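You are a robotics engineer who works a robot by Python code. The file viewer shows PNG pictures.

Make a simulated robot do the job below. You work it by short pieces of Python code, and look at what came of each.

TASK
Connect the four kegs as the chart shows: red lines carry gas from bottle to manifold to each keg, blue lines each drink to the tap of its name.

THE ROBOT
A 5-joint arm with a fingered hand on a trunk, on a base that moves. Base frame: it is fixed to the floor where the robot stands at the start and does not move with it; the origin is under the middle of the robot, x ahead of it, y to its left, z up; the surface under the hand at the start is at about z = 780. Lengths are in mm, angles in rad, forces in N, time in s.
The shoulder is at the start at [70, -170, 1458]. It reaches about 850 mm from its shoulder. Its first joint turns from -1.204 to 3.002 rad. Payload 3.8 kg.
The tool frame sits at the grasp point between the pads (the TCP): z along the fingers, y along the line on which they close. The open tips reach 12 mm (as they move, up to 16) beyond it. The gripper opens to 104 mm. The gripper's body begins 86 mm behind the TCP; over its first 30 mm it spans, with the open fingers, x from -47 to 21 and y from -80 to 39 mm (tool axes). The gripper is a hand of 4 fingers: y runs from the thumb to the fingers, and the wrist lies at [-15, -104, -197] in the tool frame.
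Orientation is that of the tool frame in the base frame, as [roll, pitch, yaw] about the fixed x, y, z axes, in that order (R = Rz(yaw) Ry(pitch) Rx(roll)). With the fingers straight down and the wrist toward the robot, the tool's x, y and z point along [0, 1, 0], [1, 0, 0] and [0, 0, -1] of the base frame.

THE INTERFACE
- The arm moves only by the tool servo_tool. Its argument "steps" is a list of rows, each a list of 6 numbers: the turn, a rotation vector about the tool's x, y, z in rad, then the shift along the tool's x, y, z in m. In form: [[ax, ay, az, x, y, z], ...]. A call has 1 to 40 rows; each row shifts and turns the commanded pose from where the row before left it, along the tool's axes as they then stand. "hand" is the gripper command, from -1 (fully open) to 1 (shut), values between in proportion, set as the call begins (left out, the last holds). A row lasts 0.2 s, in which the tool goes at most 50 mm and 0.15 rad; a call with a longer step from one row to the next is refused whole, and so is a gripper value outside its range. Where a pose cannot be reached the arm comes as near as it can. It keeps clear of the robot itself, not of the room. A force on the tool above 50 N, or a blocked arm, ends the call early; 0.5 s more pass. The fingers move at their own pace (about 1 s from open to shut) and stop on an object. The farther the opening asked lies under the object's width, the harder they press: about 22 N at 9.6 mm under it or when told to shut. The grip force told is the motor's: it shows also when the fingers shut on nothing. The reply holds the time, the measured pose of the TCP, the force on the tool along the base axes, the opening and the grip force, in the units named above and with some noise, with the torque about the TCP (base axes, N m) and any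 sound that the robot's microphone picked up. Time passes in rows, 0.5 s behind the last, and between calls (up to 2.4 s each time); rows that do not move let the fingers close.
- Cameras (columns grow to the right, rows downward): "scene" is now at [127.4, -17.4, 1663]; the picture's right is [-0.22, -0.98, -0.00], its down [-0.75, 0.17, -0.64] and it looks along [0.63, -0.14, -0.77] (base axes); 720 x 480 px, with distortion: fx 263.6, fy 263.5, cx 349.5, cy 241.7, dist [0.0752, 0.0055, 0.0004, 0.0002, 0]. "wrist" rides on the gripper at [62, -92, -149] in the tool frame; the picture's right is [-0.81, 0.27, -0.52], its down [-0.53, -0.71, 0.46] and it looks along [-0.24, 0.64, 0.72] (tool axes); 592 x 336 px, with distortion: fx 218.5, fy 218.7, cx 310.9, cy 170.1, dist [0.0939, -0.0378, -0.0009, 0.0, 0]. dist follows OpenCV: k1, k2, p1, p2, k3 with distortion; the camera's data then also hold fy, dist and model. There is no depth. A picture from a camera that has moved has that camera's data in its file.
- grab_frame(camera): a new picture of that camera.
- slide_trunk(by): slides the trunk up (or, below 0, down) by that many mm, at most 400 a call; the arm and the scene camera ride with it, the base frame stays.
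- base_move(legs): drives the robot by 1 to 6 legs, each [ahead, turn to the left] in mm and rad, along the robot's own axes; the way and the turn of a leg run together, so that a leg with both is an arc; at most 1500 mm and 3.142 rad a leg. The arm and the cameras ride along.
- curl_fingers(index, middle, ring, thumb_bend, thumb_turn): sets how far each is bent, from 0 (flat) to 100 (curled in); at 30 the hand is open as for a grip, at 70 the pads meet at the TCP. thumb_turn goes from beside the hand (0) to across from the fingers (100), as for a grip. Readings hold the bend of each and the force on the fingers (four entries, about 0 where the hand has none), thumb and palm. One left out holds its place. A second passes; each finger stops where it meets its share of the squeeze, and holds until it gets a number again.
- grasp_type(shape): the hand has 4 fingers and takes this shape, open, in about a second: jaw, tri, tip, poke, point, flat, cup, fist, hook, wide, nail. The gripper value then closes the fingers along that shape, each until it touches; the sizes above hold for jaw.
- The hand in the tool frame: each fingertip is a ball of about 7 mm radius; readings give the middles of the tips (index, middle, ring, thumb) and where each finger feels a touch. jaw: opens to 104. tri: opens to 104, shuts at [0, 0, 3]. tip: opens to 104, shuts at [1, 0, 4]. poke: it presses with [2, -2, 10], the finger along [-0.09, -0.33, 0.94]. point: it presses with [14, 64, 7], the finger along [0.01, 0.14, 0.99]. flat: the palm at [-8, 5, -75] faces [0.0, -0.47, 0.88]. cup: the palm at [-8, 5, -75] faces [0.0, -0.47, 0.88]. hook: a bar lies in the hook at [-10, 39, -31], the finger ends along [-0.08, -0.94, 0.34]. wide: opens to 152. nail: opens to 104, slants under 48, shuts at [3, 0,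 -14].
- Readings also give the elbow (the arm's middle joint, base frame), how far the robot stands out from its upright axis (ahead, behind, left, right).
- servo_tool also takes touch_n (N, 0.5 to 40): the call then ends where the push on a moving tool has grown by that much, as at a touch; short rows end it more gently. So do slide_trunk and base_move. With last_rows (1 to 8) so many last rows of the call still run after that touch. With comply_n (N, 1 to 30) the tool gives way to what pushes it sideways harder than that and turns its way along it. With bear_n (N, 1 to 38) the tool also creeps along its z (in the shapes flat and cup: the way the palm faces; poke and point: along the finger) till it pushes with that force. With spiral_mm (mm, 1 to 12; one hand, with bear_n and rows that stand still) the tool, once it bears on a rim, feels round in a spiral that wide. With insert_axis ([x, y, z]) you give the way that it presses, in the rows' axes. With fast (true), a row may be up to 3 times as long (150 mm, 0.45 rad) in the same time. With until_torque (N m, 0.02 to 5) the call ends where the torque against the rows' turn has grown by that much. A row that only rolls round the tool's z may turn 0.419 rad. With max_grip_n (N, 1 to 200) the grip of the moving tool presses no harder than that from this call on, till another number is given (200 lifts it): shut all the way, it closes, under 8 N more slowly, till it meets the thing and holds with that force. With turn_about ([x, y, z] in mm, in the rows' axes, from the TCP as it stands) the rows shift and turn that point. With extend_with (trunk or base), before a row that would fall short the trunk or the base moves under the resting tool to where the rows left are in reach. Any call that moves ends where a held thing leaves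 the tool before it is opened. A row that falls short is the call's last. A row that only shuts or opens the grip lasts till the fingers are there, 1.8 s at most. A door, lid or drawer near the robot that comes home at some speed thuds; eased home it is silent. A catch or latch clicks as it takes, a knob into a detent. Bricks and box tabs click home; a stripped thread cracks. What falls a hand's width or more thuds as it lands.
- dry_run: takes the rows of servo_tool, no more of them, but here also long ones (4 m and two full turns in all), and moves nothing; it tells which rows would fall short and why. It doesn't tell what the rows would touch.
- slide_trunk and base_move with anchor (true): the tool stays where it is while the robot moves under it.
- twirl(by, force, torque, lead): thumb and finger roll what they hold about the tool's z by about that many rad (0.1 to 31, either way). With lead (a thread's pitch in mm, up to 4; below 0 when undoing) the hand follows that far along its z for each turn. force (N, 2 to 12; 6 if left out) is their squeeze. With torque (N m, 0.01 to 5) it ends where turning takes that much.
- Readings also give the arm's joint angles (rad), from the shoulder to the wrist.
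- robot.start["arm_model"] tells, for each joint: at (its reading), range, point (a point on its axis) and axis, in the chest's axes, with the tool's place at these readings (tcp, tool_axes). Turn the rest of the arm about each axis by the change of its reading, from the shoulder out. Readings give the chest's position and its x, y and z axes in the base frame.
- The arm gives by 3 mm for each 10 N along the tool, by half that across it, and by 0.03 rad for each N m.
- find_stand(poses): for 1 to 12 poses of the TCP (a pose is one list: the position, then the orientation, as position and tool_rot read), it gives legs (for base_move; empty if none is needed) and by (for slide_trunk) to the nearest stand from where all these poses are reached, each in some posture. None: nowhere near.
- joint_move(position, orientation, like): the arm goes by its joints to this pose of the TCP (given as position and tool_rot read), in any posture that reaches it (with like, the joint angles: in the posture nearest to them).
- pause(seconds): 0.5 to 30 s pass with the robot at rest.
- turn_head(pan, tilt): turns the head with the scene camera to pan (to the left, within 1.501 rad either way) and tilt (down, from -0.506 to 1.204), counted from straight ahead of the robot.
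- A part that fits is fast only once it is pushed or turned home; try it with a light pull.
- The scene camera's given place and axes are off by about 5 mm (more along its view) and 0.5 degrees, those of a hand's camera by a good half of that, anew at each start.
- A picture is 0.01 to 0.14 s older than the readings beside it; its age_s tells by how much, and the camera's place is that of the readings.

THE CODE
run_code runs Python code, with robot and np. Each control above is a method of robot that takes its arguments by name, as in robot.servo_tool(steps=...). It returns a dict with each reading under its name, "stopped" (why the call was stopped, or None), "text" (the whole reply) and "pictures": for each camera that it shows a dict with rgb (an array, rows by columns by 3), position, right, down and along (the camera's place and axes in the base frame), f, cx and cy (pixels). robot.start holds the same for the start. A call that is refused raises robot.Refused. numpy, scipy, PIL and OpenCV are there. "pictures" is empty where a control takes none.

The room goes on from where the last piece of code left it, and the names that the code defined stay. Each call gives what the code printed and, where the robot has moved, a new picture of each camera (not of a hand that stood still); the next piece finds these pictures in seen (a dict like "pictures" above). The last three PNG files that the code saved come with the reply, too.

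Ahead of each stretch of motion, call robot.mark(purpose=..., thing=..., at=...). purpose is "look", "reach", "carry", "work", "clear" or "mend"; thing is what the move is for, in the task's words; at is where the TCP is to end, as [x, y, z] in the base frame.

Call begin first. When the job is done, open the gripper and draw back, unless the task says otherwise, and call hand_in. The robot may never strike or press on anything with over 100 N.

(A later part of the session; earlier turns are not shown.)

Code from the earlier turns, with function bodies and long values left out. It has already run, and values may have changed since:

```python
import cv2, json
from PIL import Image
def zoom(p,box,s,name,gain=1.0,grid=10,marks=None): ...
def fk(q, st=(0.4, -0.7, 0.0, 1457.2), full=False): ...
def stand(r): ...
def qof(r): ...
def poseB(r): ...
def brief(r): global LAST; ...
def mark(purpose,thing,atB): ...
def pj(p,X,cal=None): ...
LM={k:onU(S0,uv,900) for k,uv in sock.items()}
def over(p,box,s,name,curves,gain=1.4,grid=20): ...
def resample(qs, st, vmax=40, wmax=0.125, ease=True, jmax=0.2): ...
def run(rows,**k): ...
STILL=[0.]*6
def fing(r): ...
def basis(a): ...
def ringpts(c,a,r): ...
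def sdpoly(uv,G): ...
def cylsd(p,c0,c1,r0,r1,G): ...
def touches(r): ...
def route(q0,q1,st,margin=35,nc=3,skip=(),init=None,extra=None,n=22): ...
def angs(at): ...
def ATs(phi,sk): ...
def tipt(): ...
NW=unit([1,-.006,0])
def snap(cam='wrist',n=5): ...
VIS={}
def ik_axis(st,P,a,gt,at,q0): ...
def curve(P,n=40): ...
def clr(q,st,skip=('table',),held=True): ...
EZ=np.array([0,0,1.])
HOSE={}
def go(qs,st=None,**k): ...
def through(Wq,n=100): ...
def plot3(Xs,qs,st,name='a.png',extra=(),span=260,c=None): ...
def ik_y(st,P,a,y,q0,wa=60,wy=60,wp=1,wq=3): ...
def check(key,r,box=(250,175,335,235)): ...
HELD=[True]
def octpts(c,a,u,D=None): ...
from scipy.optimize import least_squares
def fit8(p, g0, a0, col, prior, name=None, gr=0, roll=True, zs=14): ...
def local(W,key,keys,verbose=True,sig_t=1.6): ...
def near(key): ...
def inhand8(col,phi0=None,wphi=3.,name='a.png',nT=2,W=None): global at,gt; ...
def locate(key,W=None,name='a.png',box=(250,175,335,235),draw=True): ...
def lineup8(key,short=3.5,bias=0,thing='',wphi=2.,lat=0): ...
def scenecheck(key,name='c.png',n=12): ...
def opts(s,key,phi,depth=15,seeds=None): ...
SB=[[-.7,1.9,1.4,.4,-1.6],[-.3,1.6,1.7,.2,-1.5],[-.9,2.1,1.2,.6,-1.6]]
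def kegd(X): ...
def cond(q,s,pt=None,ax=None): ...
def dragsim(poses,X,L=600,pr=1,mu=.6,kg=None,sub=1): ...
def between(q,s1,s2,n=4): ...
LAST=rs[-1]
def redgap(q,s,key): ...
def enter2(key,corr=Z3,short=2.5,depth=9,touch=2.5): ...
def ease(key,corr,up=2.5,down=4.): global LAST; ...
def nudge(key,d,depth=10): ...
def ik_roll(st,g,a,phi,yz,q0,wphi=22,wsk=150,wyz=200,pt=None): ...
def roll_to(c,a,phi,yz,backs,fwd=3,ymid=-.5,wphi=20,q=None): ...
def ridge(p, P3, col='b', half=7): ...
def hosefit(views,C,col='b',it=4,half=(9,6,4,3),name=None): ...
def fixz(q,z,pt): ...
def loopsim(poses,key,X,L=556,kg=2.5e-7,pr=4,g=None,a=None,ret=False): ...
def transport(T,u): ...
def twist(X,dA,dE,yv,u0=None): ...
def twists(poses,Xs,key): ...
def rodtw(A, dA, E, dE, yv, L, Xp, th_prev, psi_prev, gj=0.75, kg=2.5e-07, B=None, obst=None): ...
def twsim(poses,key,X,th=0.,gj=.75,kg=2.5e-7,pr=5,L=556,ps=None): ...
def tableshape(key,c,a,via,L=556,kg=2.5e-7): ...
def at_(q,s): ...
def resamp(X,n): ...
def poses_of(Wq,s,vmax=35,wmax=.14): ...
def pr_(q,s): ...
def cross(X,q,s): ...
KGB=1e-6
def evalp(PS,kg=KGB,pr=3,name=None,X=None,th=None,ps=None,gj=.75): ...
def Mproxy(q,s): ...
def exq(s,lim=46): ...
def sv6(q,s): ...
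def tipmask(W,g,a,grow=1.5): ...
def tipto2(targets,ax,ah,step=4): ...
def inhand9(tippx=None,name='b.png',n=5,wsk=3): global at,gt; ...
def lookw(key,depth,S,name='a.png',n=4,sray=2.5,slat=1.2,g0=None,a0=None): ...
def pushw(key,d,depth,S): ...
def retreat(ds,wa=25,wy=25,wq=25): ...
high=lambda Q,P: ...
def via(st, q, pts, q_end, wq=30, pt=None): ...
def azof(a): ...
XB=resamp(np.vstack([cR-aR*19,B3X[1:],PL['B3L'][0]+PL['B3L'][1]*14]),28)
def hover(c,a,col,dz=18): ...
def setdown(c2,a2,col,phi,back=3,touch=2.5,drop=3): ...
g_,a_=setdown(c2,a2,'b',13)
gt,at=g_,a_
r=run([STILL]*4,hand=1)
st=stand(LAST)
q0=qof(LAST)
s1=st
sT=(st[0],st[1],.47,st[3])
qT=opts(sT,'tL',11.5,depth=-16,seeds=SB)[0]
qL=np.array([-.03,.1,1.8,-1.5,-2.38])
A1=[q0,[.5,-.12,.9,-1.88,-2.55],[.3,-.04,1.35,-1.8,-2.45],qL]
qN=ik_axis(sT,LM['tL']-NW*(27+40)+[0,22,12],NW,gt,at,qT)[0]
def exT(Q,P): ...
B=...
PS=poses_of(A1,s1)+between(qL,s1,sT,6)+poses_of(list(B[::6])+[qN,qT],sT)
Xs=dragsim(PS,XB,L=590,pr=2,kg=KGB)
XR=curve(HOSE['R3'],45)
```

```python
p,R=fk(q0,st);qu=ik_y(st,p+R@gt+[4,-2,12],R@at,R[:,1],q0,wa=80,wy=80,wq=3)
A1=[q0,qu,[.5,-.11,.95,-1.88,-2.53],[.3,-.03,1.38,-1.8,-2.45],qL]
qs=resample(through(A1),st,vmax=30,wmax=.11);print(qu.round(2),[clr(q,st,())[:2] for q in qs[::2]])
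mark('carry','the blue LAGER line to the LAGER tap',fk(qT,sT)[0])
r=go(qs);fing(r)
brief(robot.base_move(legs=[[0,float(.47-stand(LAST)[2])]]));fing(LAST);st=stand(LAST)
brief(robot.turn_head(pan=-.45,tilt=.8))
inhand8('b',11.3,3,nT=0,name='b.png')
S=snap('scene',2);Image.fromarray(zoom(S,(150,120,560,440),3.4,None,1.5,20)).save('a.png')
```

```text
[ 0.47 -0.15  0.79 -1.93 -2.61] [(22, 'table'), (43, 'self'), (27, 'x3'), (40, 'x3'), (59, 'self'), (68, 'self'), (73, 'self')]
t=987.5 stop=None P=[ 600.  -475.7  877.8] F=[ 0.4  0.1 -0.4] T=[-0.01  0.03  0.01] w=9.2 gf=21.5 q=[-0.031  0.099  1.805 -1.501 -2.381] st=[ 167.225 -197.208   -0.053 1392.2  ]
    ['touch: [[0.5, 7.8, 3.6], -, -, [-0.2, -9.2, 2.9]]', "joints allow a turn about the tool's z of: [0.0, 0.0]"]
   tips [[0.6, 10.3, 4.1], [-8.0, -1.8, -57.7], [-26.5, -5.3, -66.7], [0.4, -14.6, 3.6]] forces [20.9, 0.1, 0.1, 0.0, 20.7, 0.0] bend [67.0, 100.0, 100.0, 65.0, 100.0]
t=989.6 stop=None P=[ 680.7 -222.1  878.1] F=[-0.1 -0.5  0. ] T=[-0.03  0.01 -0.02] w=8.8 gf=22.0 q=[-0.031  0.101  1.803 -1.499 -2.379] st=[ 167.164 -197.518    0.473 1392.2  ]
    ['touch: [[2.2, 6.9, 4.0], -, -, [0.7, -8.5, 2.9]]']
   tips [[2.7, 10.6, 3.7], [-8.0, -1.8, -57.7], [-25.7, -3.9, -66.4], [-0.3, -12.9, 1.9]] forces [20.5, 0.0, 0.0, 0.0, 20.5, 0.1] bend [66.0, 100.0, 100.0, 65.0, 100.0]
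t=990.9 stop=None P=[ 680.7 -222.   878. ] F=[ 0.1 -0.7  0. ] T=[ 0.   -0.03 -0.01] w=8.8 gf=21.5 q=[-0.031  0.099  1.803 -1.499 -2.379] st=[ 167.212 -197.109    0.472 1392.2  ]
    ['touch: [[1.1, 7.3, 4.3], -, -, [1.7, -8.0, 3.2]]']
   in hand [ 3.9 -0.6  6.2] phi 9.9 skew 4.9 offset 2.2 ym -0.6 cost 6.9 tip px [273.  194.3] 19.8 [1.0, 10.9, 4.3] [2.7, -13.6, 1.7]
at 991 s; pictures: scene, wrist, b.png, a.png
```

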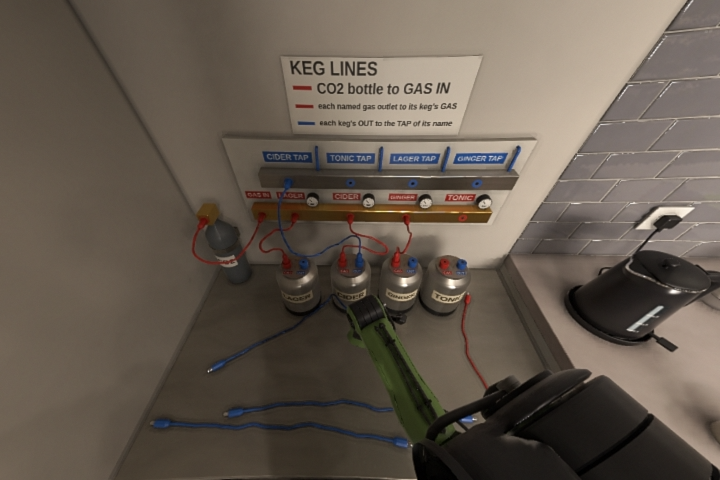

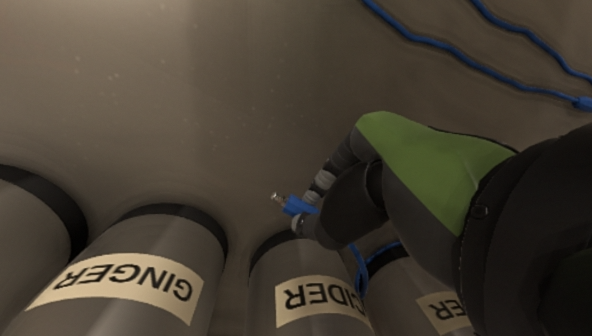

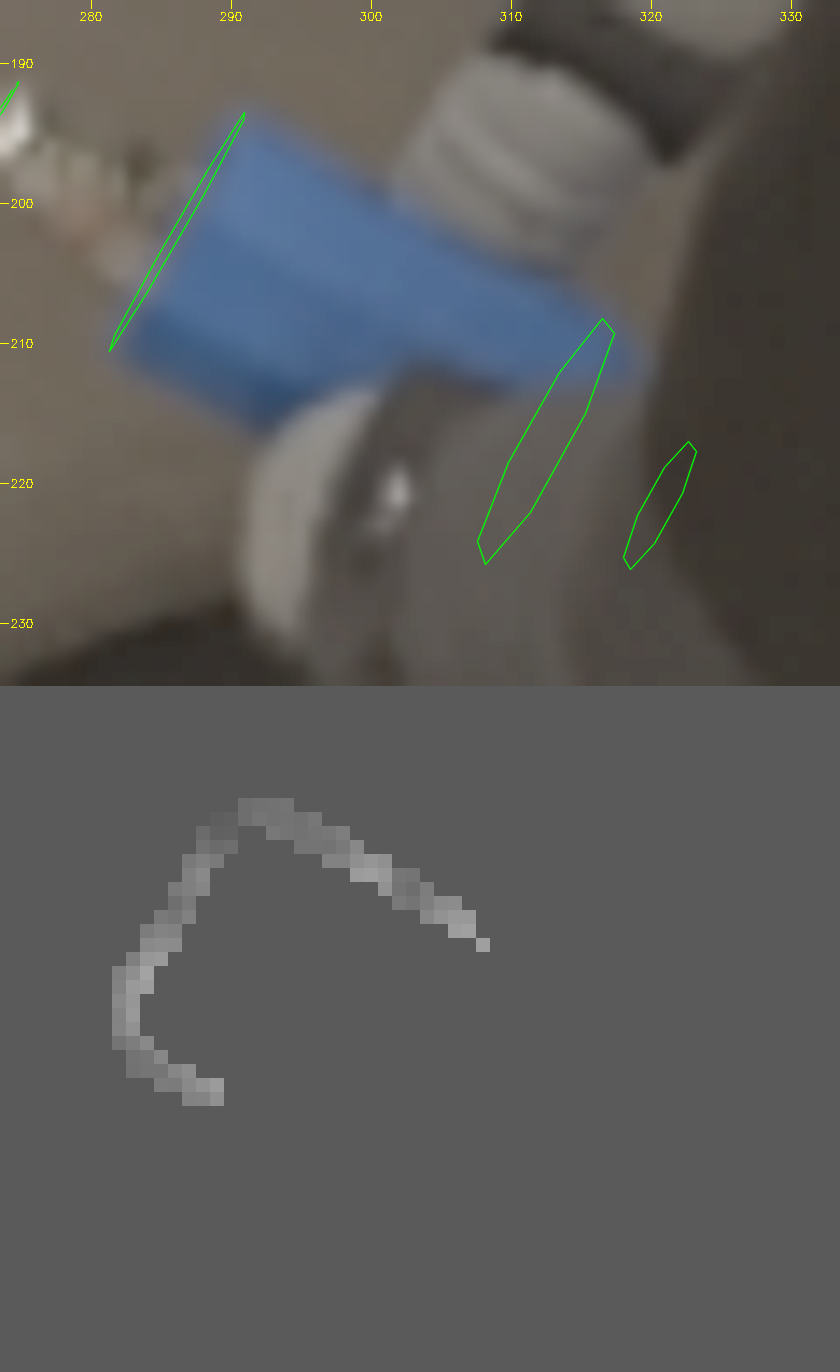

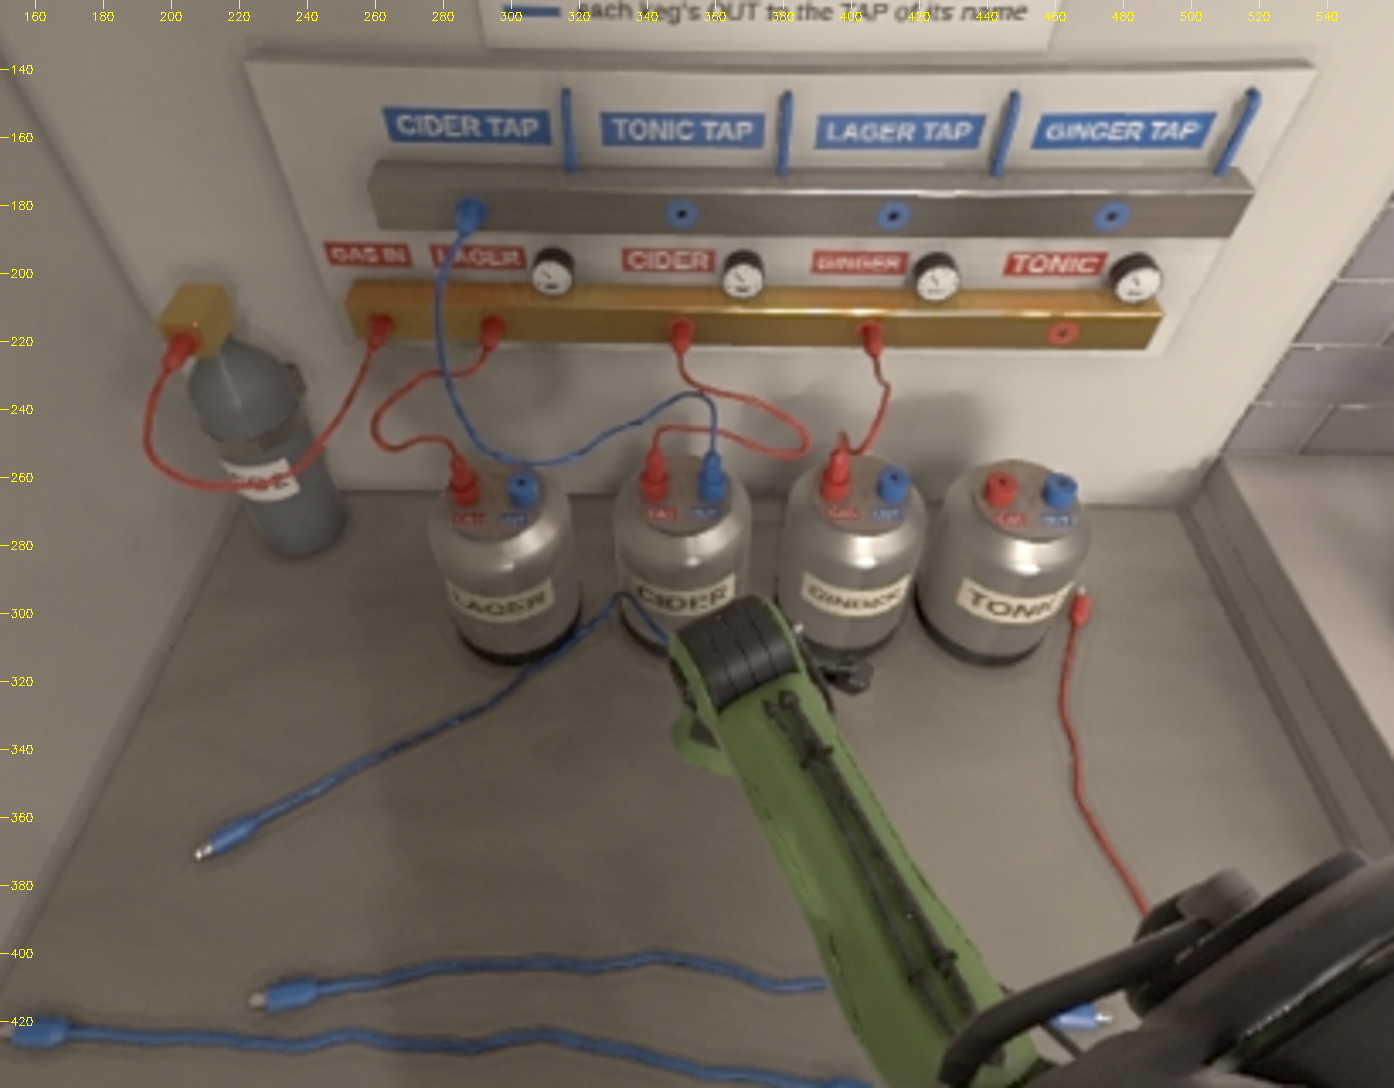

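```python
gt,at=np.array([3.2,-1.,5.5]),ATs(11,1)
qT=opts(st,'tL',11.5,depth=-16,seeds=SB)[0];qN=ik_axis(st,LM['tL']-NW*(27+40)+[0,22,12],NW,gt,at,qT)[0]
qs=resample(through([qof(LAST)]+list(B[8:-6:6])+[qN,qT]),st,vmax=36,wmax=.12,jmax=.15);print(len(qs),min(clr(q,st)[:2] for q in qs))
mark('carry','the blue LAGER line to the LAGER tap',fk(qT,st)[0])
r=go(qs);fing(r)
inhand8('b',11.3,3,nT=1,name='b.png');locate('tL',box=(235,170,335,235))
S=snap('scene',2);Image.fromarray(zoom(S,(200,140,500,400),4,None,1.5,20)).save('c.png')
```

```text
28 (39, 'tapbar')
t=997.4 stop=None P=[ 871.2 -341.6 1205.8] F=[-0.4 -0.1 -0.5] T=[ 0.   -0.02 -0.01] w=8.5 gf=21.4 q=[-0.784  2.119  1.248  0.874 -1.751] st=[ 167.362 -197.493    0.472 1391.9  ]
    ['touch: [[1.4, 7.2, 4.5], -, -, [1.0, -7.8, 3.2]]', "joints allow a turn about the tool's z of: [0.0, 0.0]"]
   tips [[1.0, 10.9, 4.3], [-8.0, -1.8, -57.7], [-25.7, -3.9, -66.4], [1.1, -13.7, 1.9]] forces [20.3, 0.0, 0.0, 0.0, 20.2, 0.0] bend [66.0, 100.0, 100.0, 65.0, 100.0]
   in hand [ 1.8 -1.   7.1] phi 12.0 skew -0.9 offset 3.4 ym -0.8 cost 38.8 tip px [272.8 199.4] 20.2 [1.0, 10.9, 4.3] [1.1, -13.7, 1.9]
   local [-0.   0.8  0.9] {'kTg': ([-0.5, 1.4], 0.97), 'kTo': ([-0.4, 1.0], 0.99)}
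   tip-sock [-15.5   2.9   2. ] along 0.5 across 3.4 axis [1.    0.004 0.011] ray [ 0.09  0.69 -0.72] local [-0.   0.8  0.9]
at 1001 s; pictures: scene, wrist, b.png, a.png, c.png
```

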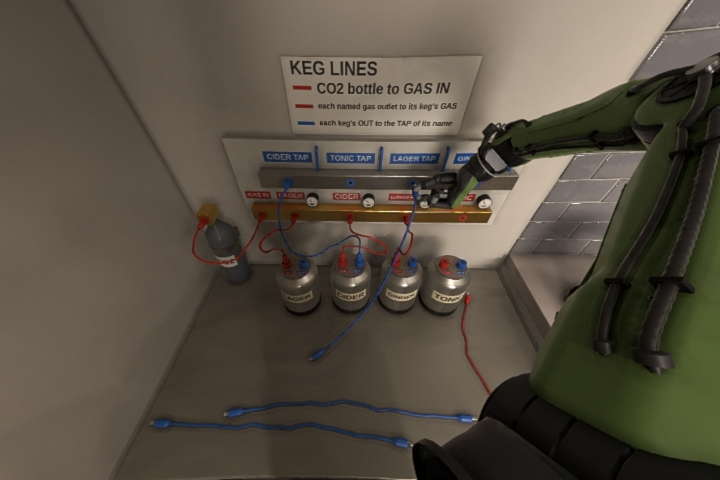

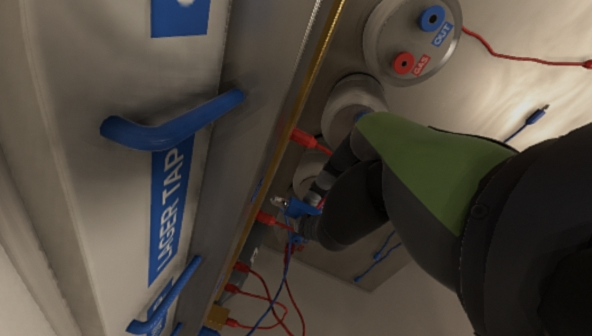

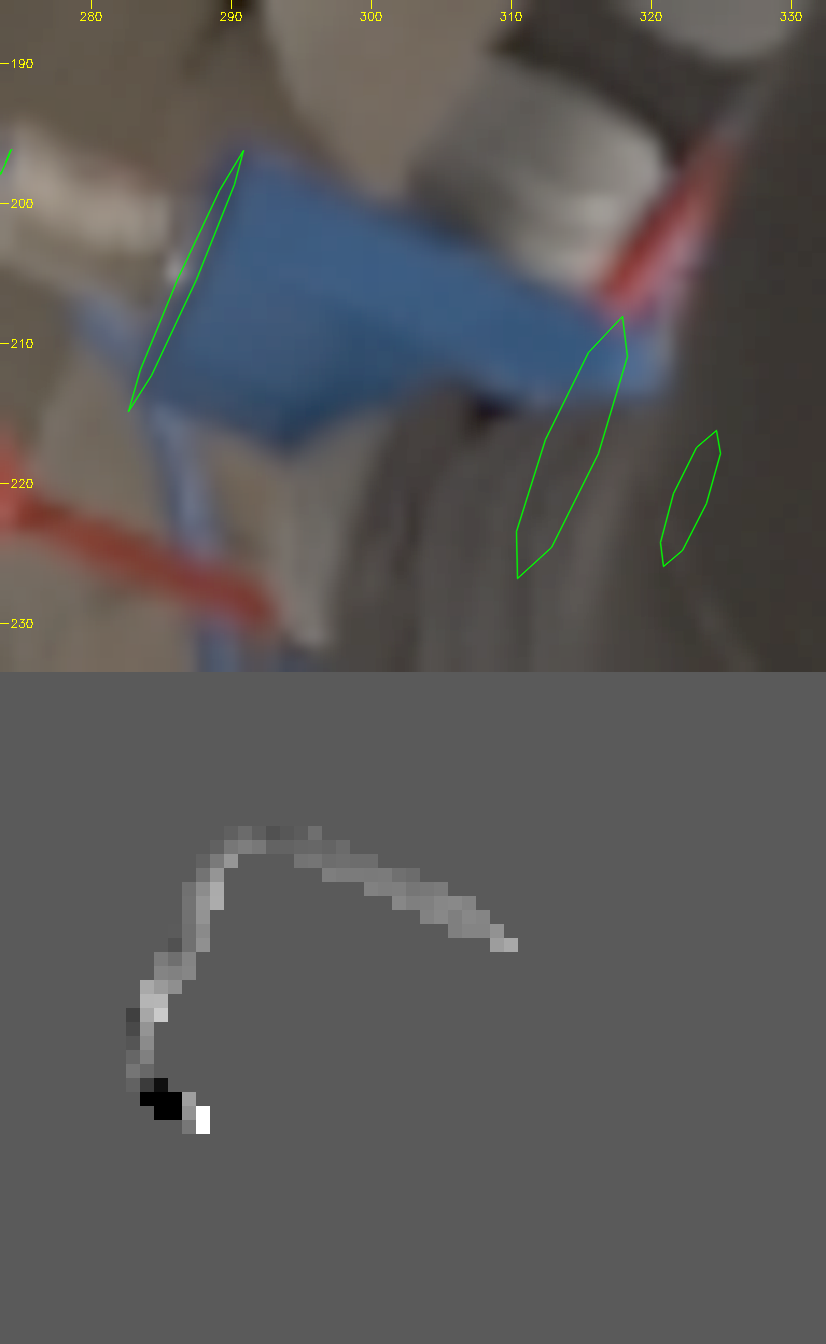

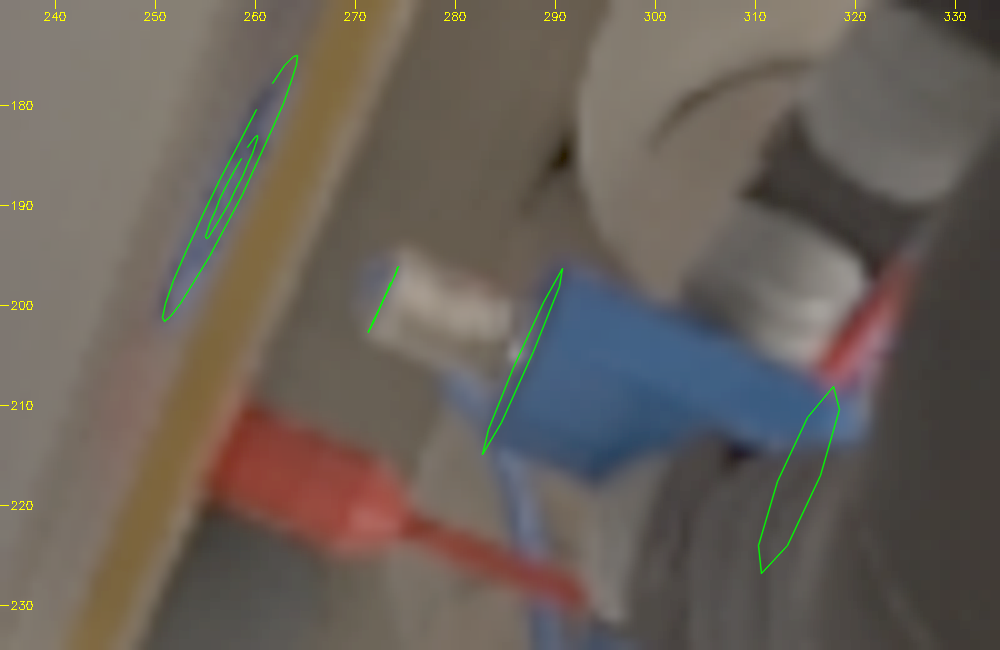

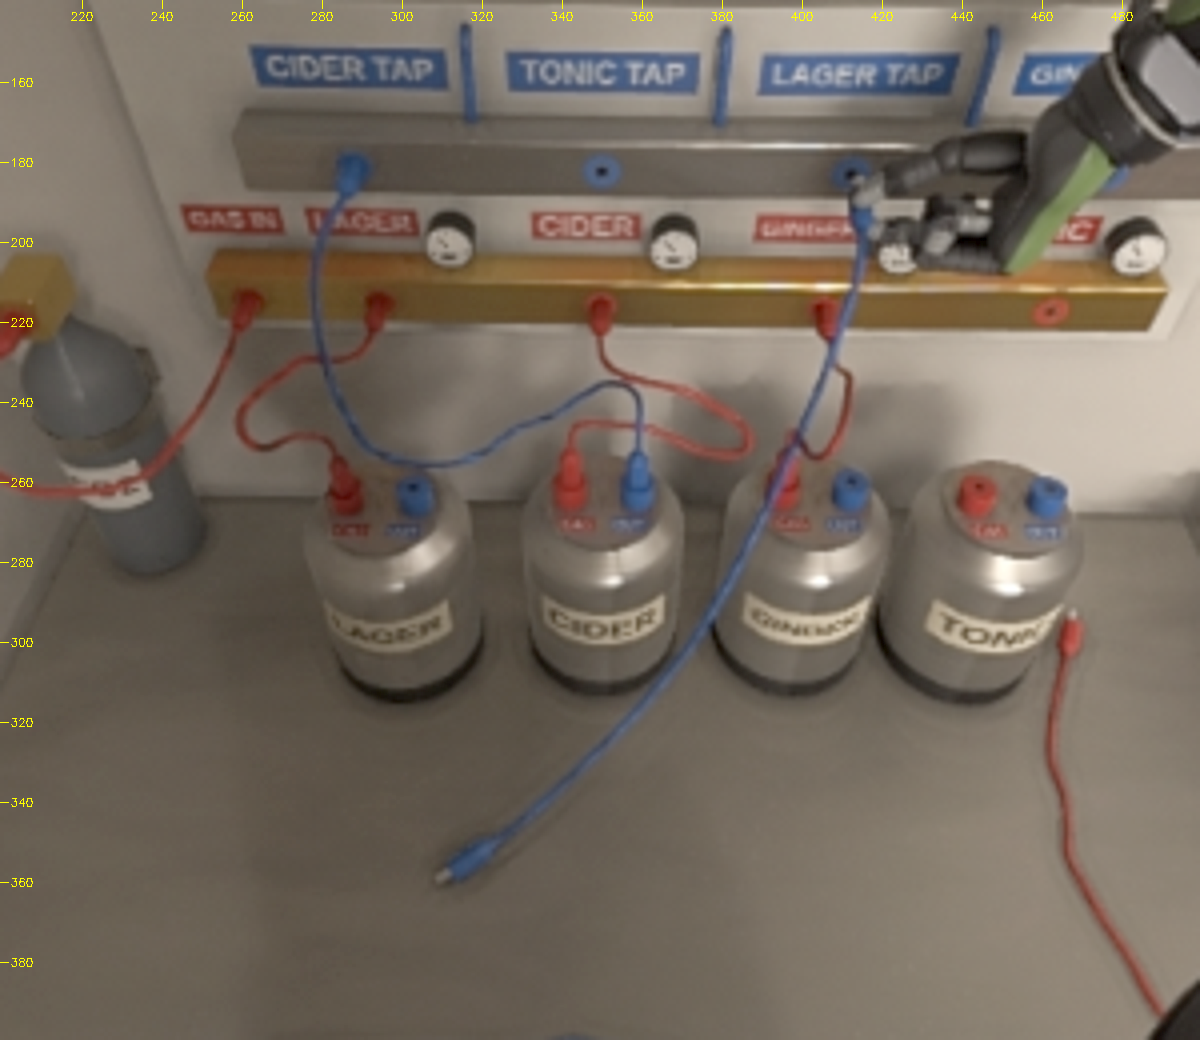

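```python
W=VIS['W'];P,R=W['pose']
W['xm']=lambda G:((G[...,0]<292)&(G[...,1]>209)).astype(float)
gt,at=fit8(W,[2.8,-1,5.5],ATs(11.5,0),'b',lambda g,a:[(g[1]+.9)/.25,(np.degrees(np.arctan2(a[2],a[0]))-11.3)/2,(g[2]-5.6)/.6],None);print(gt.round(1),angs(at),fit8.cost,pj(W,P+R@tipt()).round(1))
locate('tL',draw=False)
lineup8('tL',thing='the blue LAGER plug into the LAGER tap');scenecheck('tL')
```

```text
[ 2.  -1.1  6.5] phi 11.8 skew -0.0 7.659378284073191 [273.1 198.8]
   local [-0.   0.8  0.9] {'kTg': ([-0.5, 1.4], 0.97), 'kTo': ([-0.4, 1.0], 0.99)}
   tip-sock [-15.5   2.1   2. ] along -0.0 across 2.8 axis [ 1.    -0.003 -0.003] ray [ 0.09  0.69 -0.72] local [-0.   0.8  0.9]
t=1002.6 stop=None P=[ 883.3 -342.7 1204. ] F=[0.2 0.2 0.1] T=[-0.02 -0.03 -0.01] w=8.7 gf=21.6 q=[-0.822  2.168  1.203  0.876 -1.73 ] st=[ 167.337 -197.294    0.472 1391.9  ]
    ['touch: [[0.0, 6.9, 3.8], -, -, [0.9, -7.9, 3.2]]', "joints allow a turn about the tool's z of: [0.0, 0.0]"]
   in hand [ 1.1 -0.2  7.1] phi 10.9 skew 3.8 offset 3.6 ym -0.2 cost 16.6 tip px [275.  196.8] 20.2 [1.0, 10.9, 4.3] [-0.6, -12.6, 2.7]
   local [0.7 0.4 0.5] {'kTg': ([-1.0, 0.5], 0.97), 'kTo': ([-0.9, -0.0], 0.99)}
   tip-sock [-4.5  0.3 -3.3] along 2.7 across -2.0 axis [ 0.997 -0.045 -0.057] ray [ 0.04  0.66 -0.75] local [0.7 0.4 0.5]
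   ring shift [ 0.05 -0.06]
at 1008 s; pictures: scene, wrist, b.png, a.png, c.png
```

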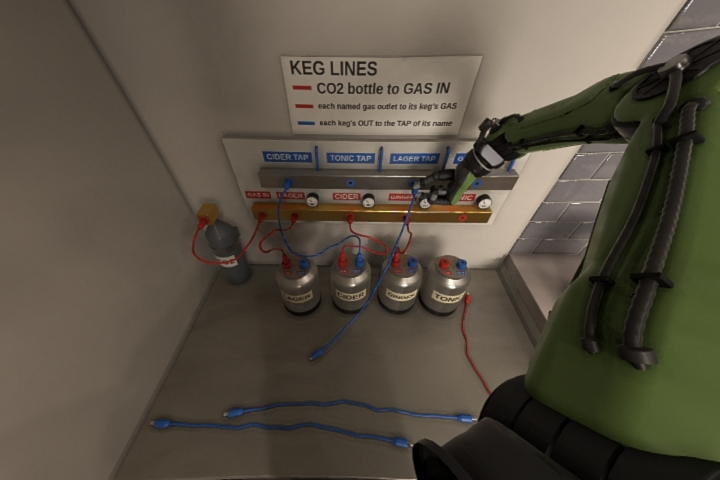

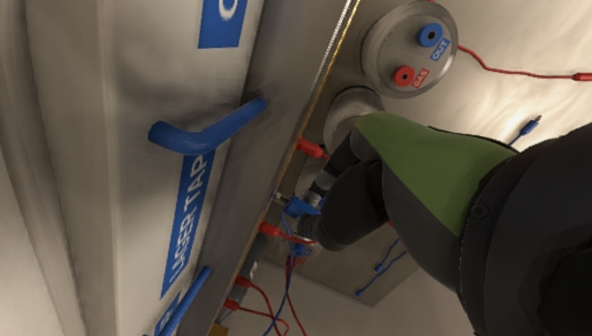

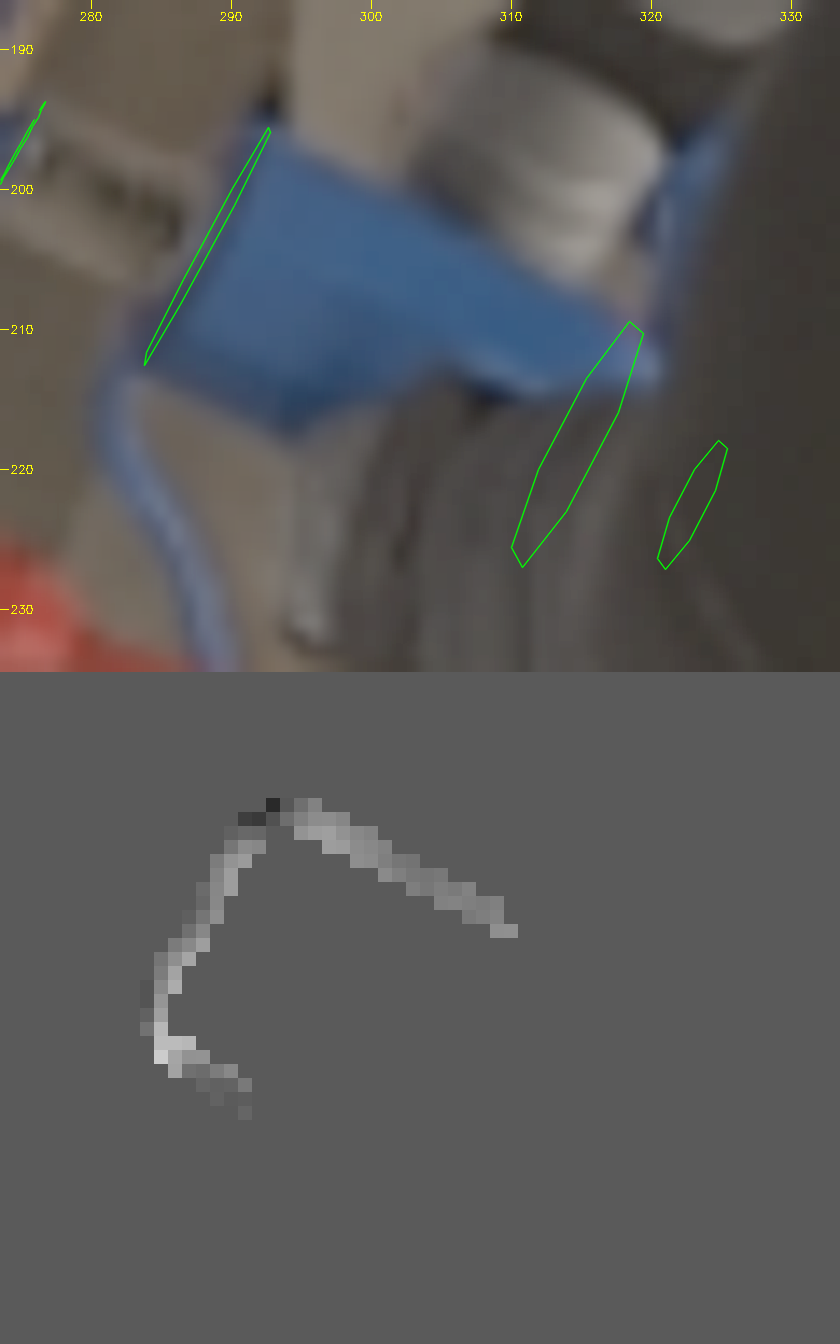

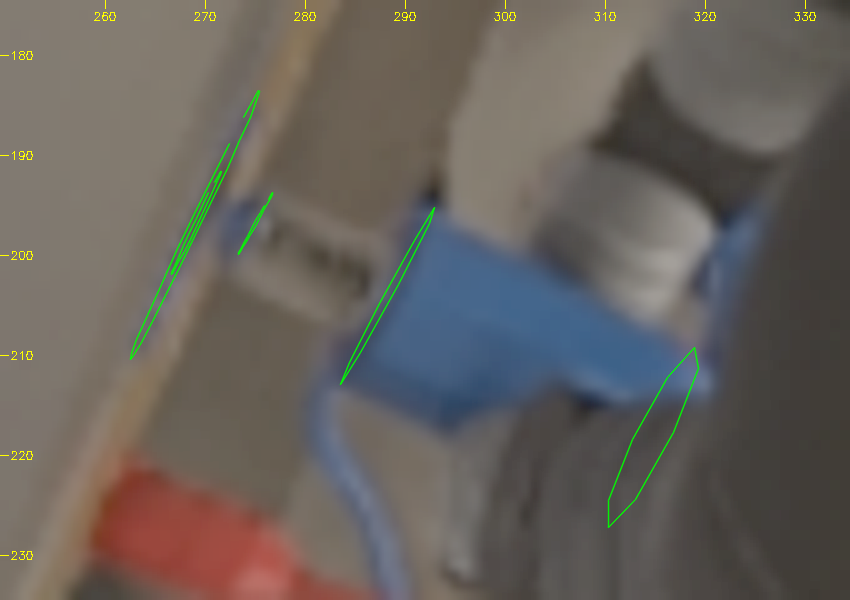

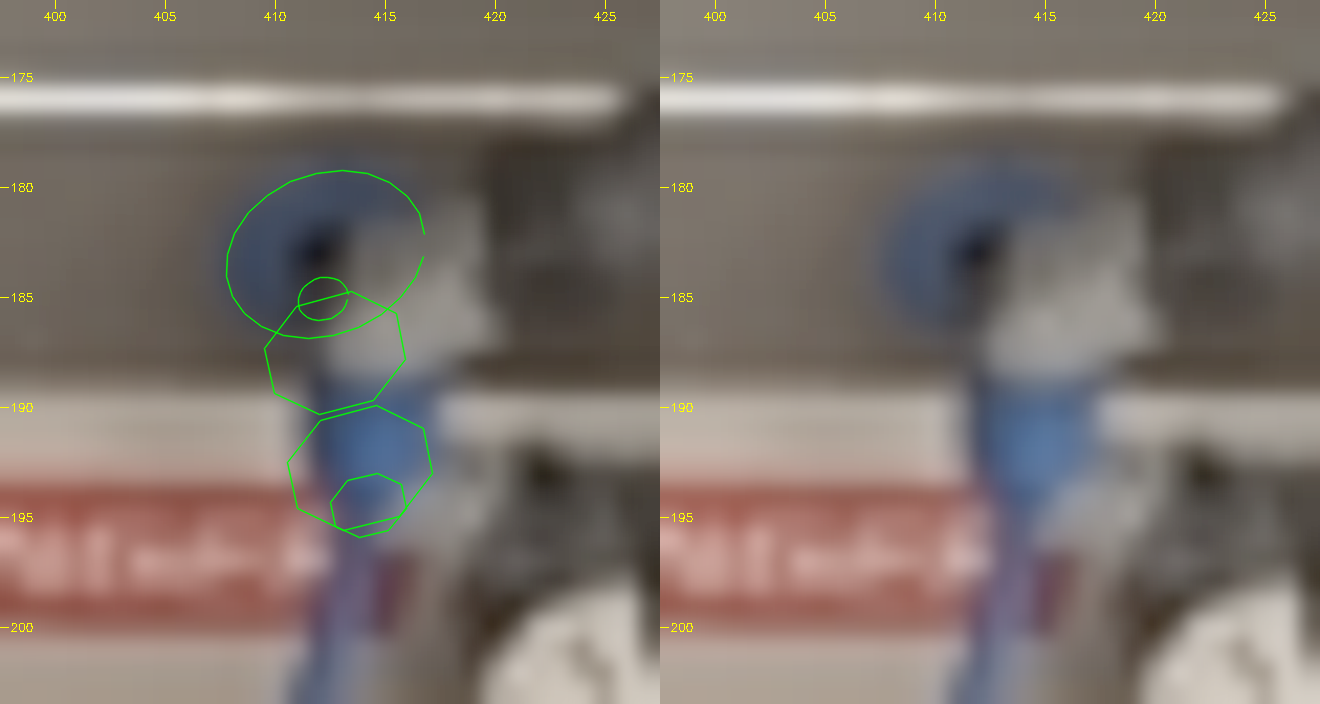

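```python
gt,at=np.array([2.2,-1.,6.1]),ATs(11.3,.5)
locate('tL',draw=False);print(pj(VIS['W'],VIS['tip']))
r=enter2('tL',short=2,depth=9);F,M=check('tL',r)
```

```text
local [0.7 0.4 0.5] {'kTg': ([-1.0, 0.5], 0.97), 'kTo': ([-0.9, -0.0], 0.99)}
   tip-sock [-3.6  0.1 -0.8] along 0.6 across -0.5 axis [ 1.    -0.02  -0.005] ray [ 0.04  0.66 -0.75] local [0.7 0.4 0.5]
[273.246 197.956]
t=1012.1 stop=stopped in row 6: the force on the tool changed by as much as was asked; the commanded pose now lies on the row's line, as far along as the tool got P=[ 887.3 -341.8 1204.3] F=[-1.8  0.4 -0.4] T=[-0.03 -0.   -0.02] w=8.6 gf=21.7 q=[-0.843  2.196  1.175  0.887 -1.74 ] st=[ 166.915 -197.147    0.472 1393.6  ]
    ['touch: [[-0.3, 6.9, 4.9], -, -, [-0.3, -9.7, 2.7]]', "joints allow a turn about the tool's z of: [0.0, 0.0]", "stopped in row 6: the force on the tool changed by as much as was asked; the commanded pose now lies on the row's line, as far along as the tool got"]
   depth 0.5
   F [-2.5  0.5 -1.1] M [-15. -39. -45.] [] tip-sock [0.9 0.8 0.3] 20.6
at 1013 s; pictures: scene, wrist, a.png
```

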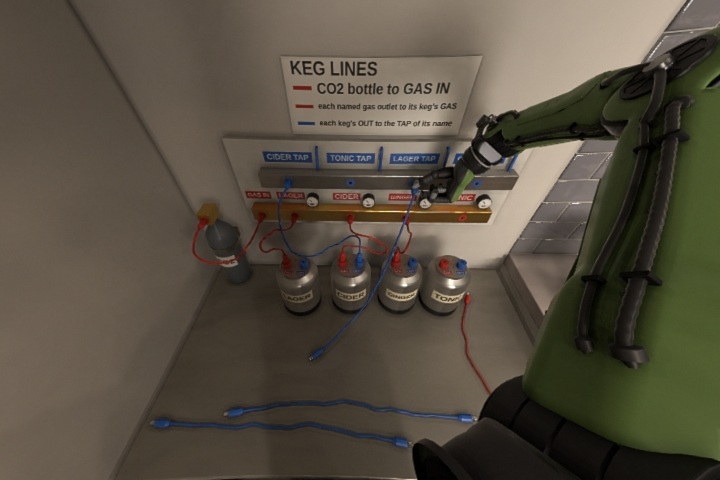

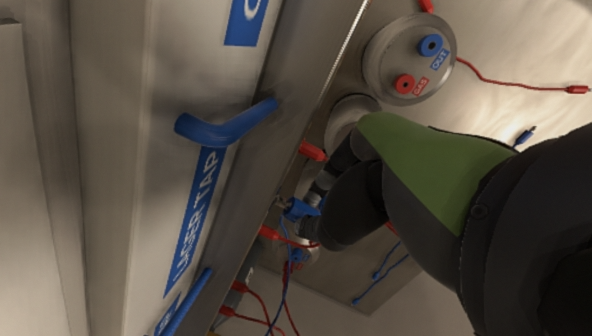

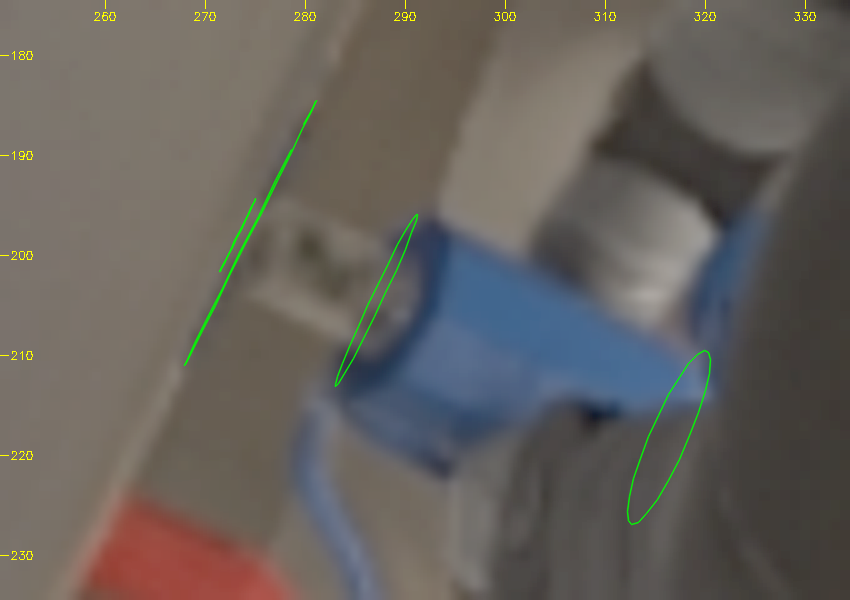

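```python
fing(LAST);print(touches(LAST))
W=snap(n=5);P,R=W['pose'];S_=local(W,'tL',near('tL'),True);VIS['W']=W;VIS['S']=S_
g_,a_=np.array([1,-1.5,7.5]),ATs(-8,0)
for it in range(2):
    tm=tipmask(W,g_,a_);W['xm']=lambda G:np.maximum(tm(G),((G[...,0]<285)&(G[...,1]>213))|(G[...,0]>317))
    g_,a_=fit8(W,g_,a_,'b',lambda g,a:[(g[1]+1.4)/.3,np.degrees(np.arcsin(a[1]))/4],'b.png')
print(g_.round(1),angs(a_),round(fit8.cost,1),'tip-sock',(P+R@(g_+a_*27)-S_).round(1),pj(W,P+R@(g_+a_*27)).round(1),pj(W,S_).round(1))
g0,a0=gt,at;gt,at=g_,a_;scenecheck('tL')
zoom(W,(260,180,330,230),16,'a.png',1.8,5);
```

```text
tips [[1.2, 9.7, 4.1], [-8.0, -1.8, -57.7], [-25.7, -3.9, -66.4], [-2.0, -14.1, 3.3]] forces [20.6, 0.0, 0.1, 0.0, 20.6, 0.0] bend [67.0, 100.0, 100.0, 65.0, 100.0]
[array([0. , 6.3, 3.9]), None, None, array([-1. , -9.1,  3.5])]
   local [0.8 0.4 0.4] {'kTg': ([-1.1, 0.3], 0.98), 'kTo': ([-1.1, -0.1], 0.99)}
[ 3.4 -2.3  6.2] phi -18.6 skew -13.6 72.8 tip-sock [-2.3 -8.6 12.5] [276.5 200. ] [274.6 197.3]
   ring shift [ 0.02 -0.06]
at 1013 s; pictures: b.png, c.png, a.png
```

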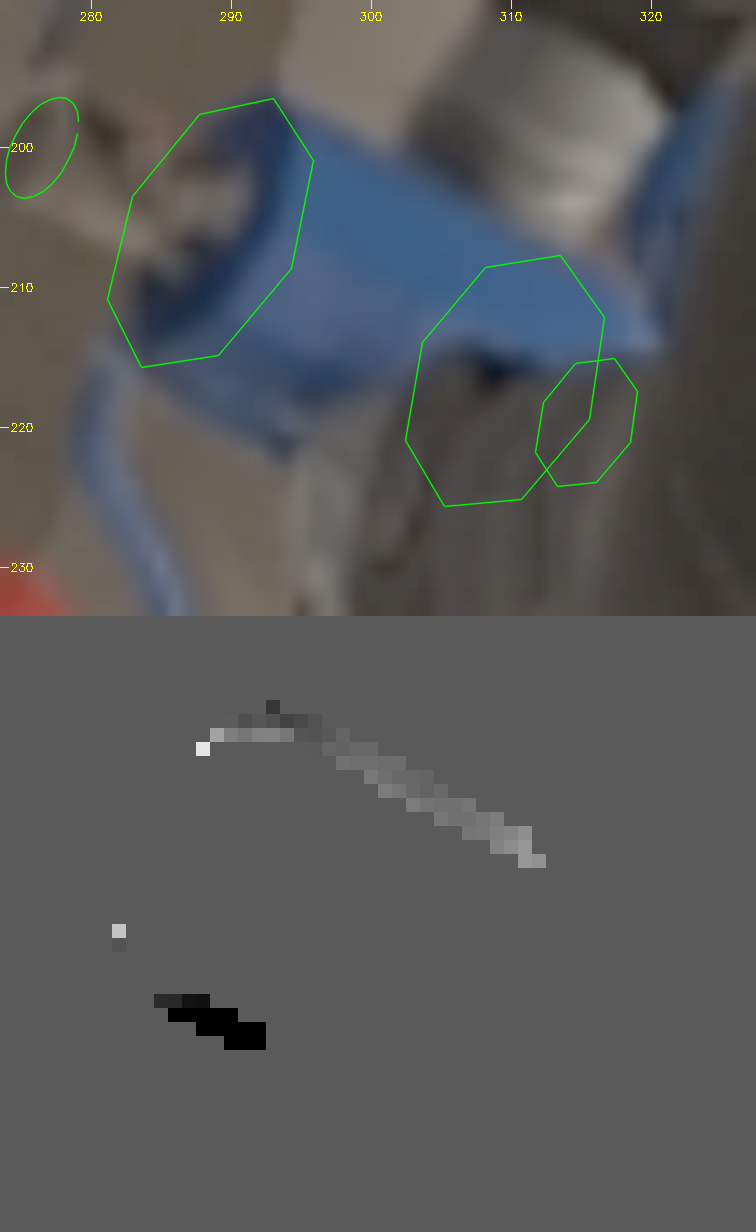

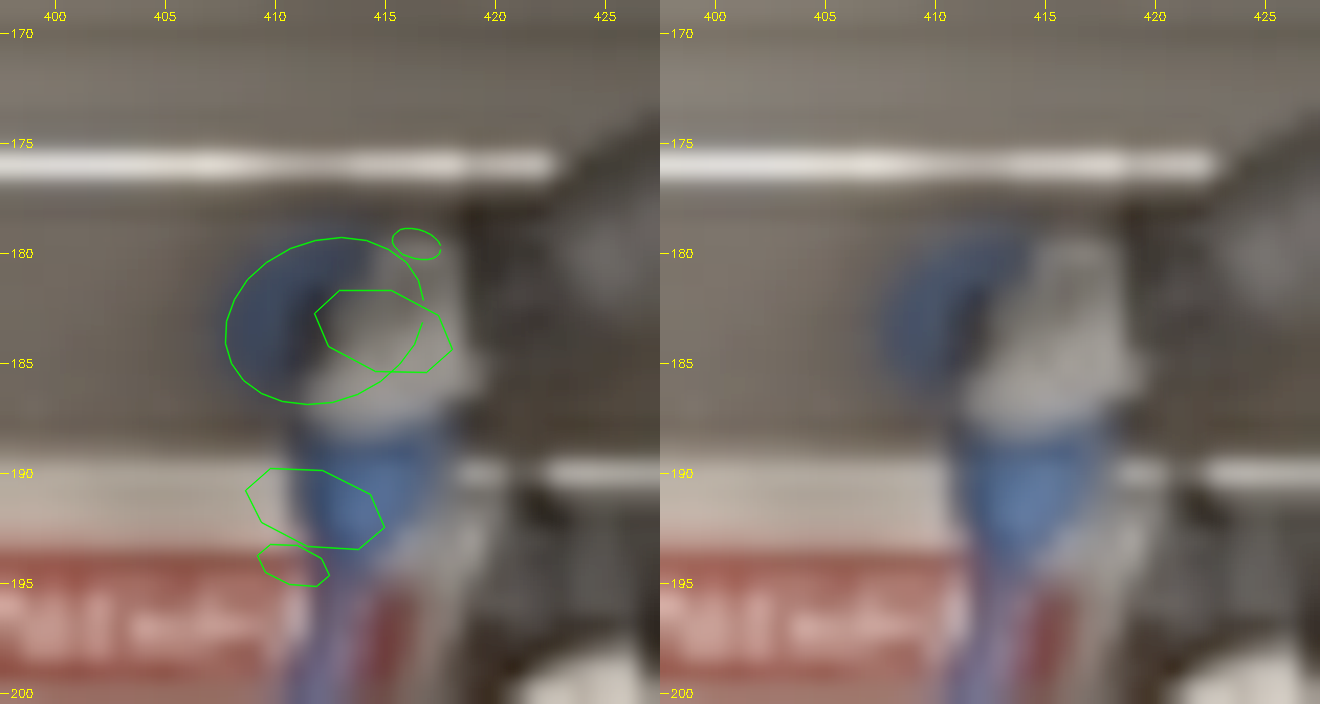

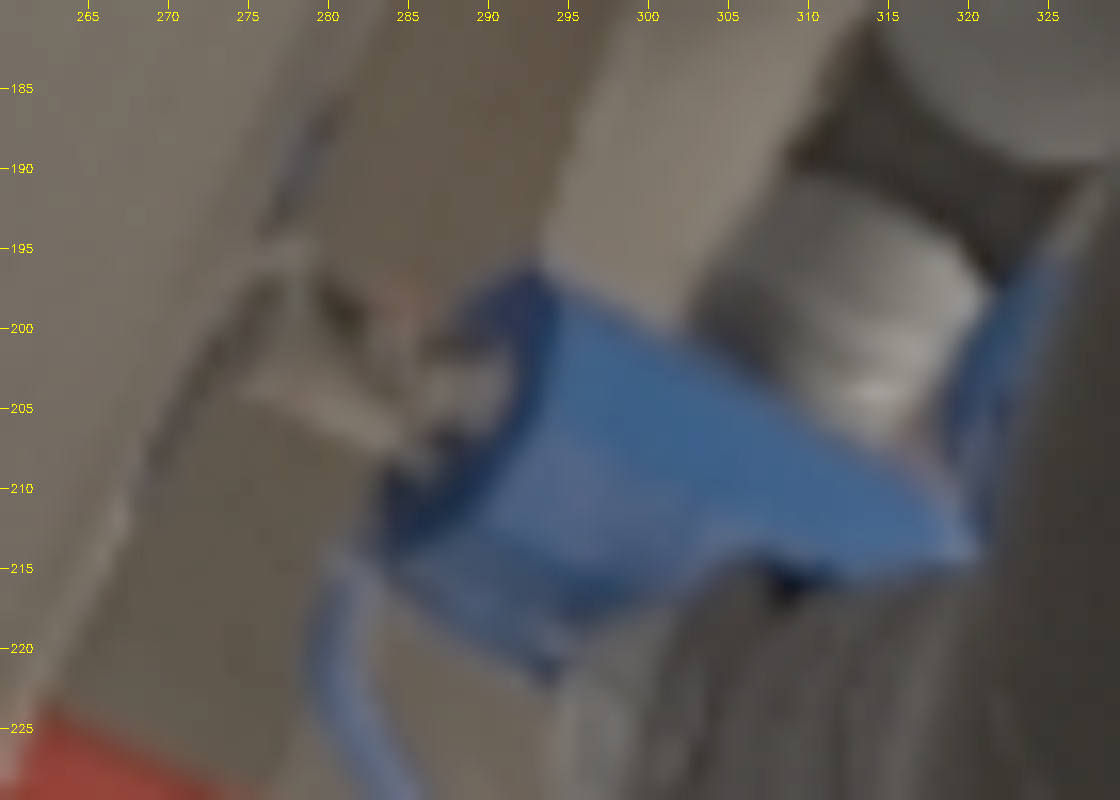

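```python
def facefit(W,face,edge,tippx,g0,a0,gy=-1.4,name='a.png'):
    P,R=W['pose'];face=np.array(face,float);edge=np.array(edge,float);th=np.linspace(0,2*np.pi,120)
    def f(x):
        g=x[:3];a=ATs(x[3],x[4]);b1,b2=basis(a);ring=g+a*14+8.25*(np.cos(th)[:,None]*b1+np.sin(th)[:,None]*b2);uv=pj(W,P+ring@R.T)
        r1=sdpoly(uv,face[None])[0]/.4
        r2=cylsd(W,P+R@(g-a*12),P+R@(g+a*14),8.25,8.25,edge[None])[0]/.4
        return np.r_[r1,r2,(pj(W,P+R@(g+a*25))-tippx)/.7,(g[1]-gy)/.4,(g[2]-g0[2])/1.,(g[0]-g0[0])/2,x[4]/5]
    o=least_squares(f,np.r_[g0,a0]);x=o.x;g=x[:3];a=ATs(x[3],x[4]);sd=np.sqrt(np.diag(np.linalg.inv(o.jac.T@o.jac)))
    X=octpts(P+R@g,R@a,R[:,1]);im=over(W,(260,180,330,230),16,None,[X[list(range(i,i+8))+[i]] for i in(0,8)]+[ringpts(P+R@(g+a*25),R@a,4)],1.8,5)
    for u in np.vstack([face,edge,[tippx]]): cv2.circle(im,tuple(((u-[260,180]+.5)*16).astype(int).tolist()),3,(255,255,0),-1)
    Image.fromarray(im).save(name);print(g.round(1),angs(a),'sd',sd.round(1),round(o.cost,1));return g,a
g_,a_=facefit(W,[(293.2,196.3),(294.3,201),(293,206.5),(289.5,211.5),(284,214.7),(282.6,210),(288,199)],[(296,197.3),(302,200.8),(310,205.3),(315,208.3)],(277,200),[1,-1.4,6.3],[-6,-4])
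gt,at=g_,a_;print((P+R@tipt()-S_).round(1),(R@at).round(2));scenecheck('tL')
```

```text
[ 2.1 -1.5  6.2] phi -8.2 skew -8.3 sd [0.3 0.3 0.6 1.3 0.9] 3.8
[-1.2 -5.6  7.8] [ 0.93 -0.25  0.26]
   ring shift [ 0.02 -0.06]
at 1013 s; pictures: a.png, c.png
```

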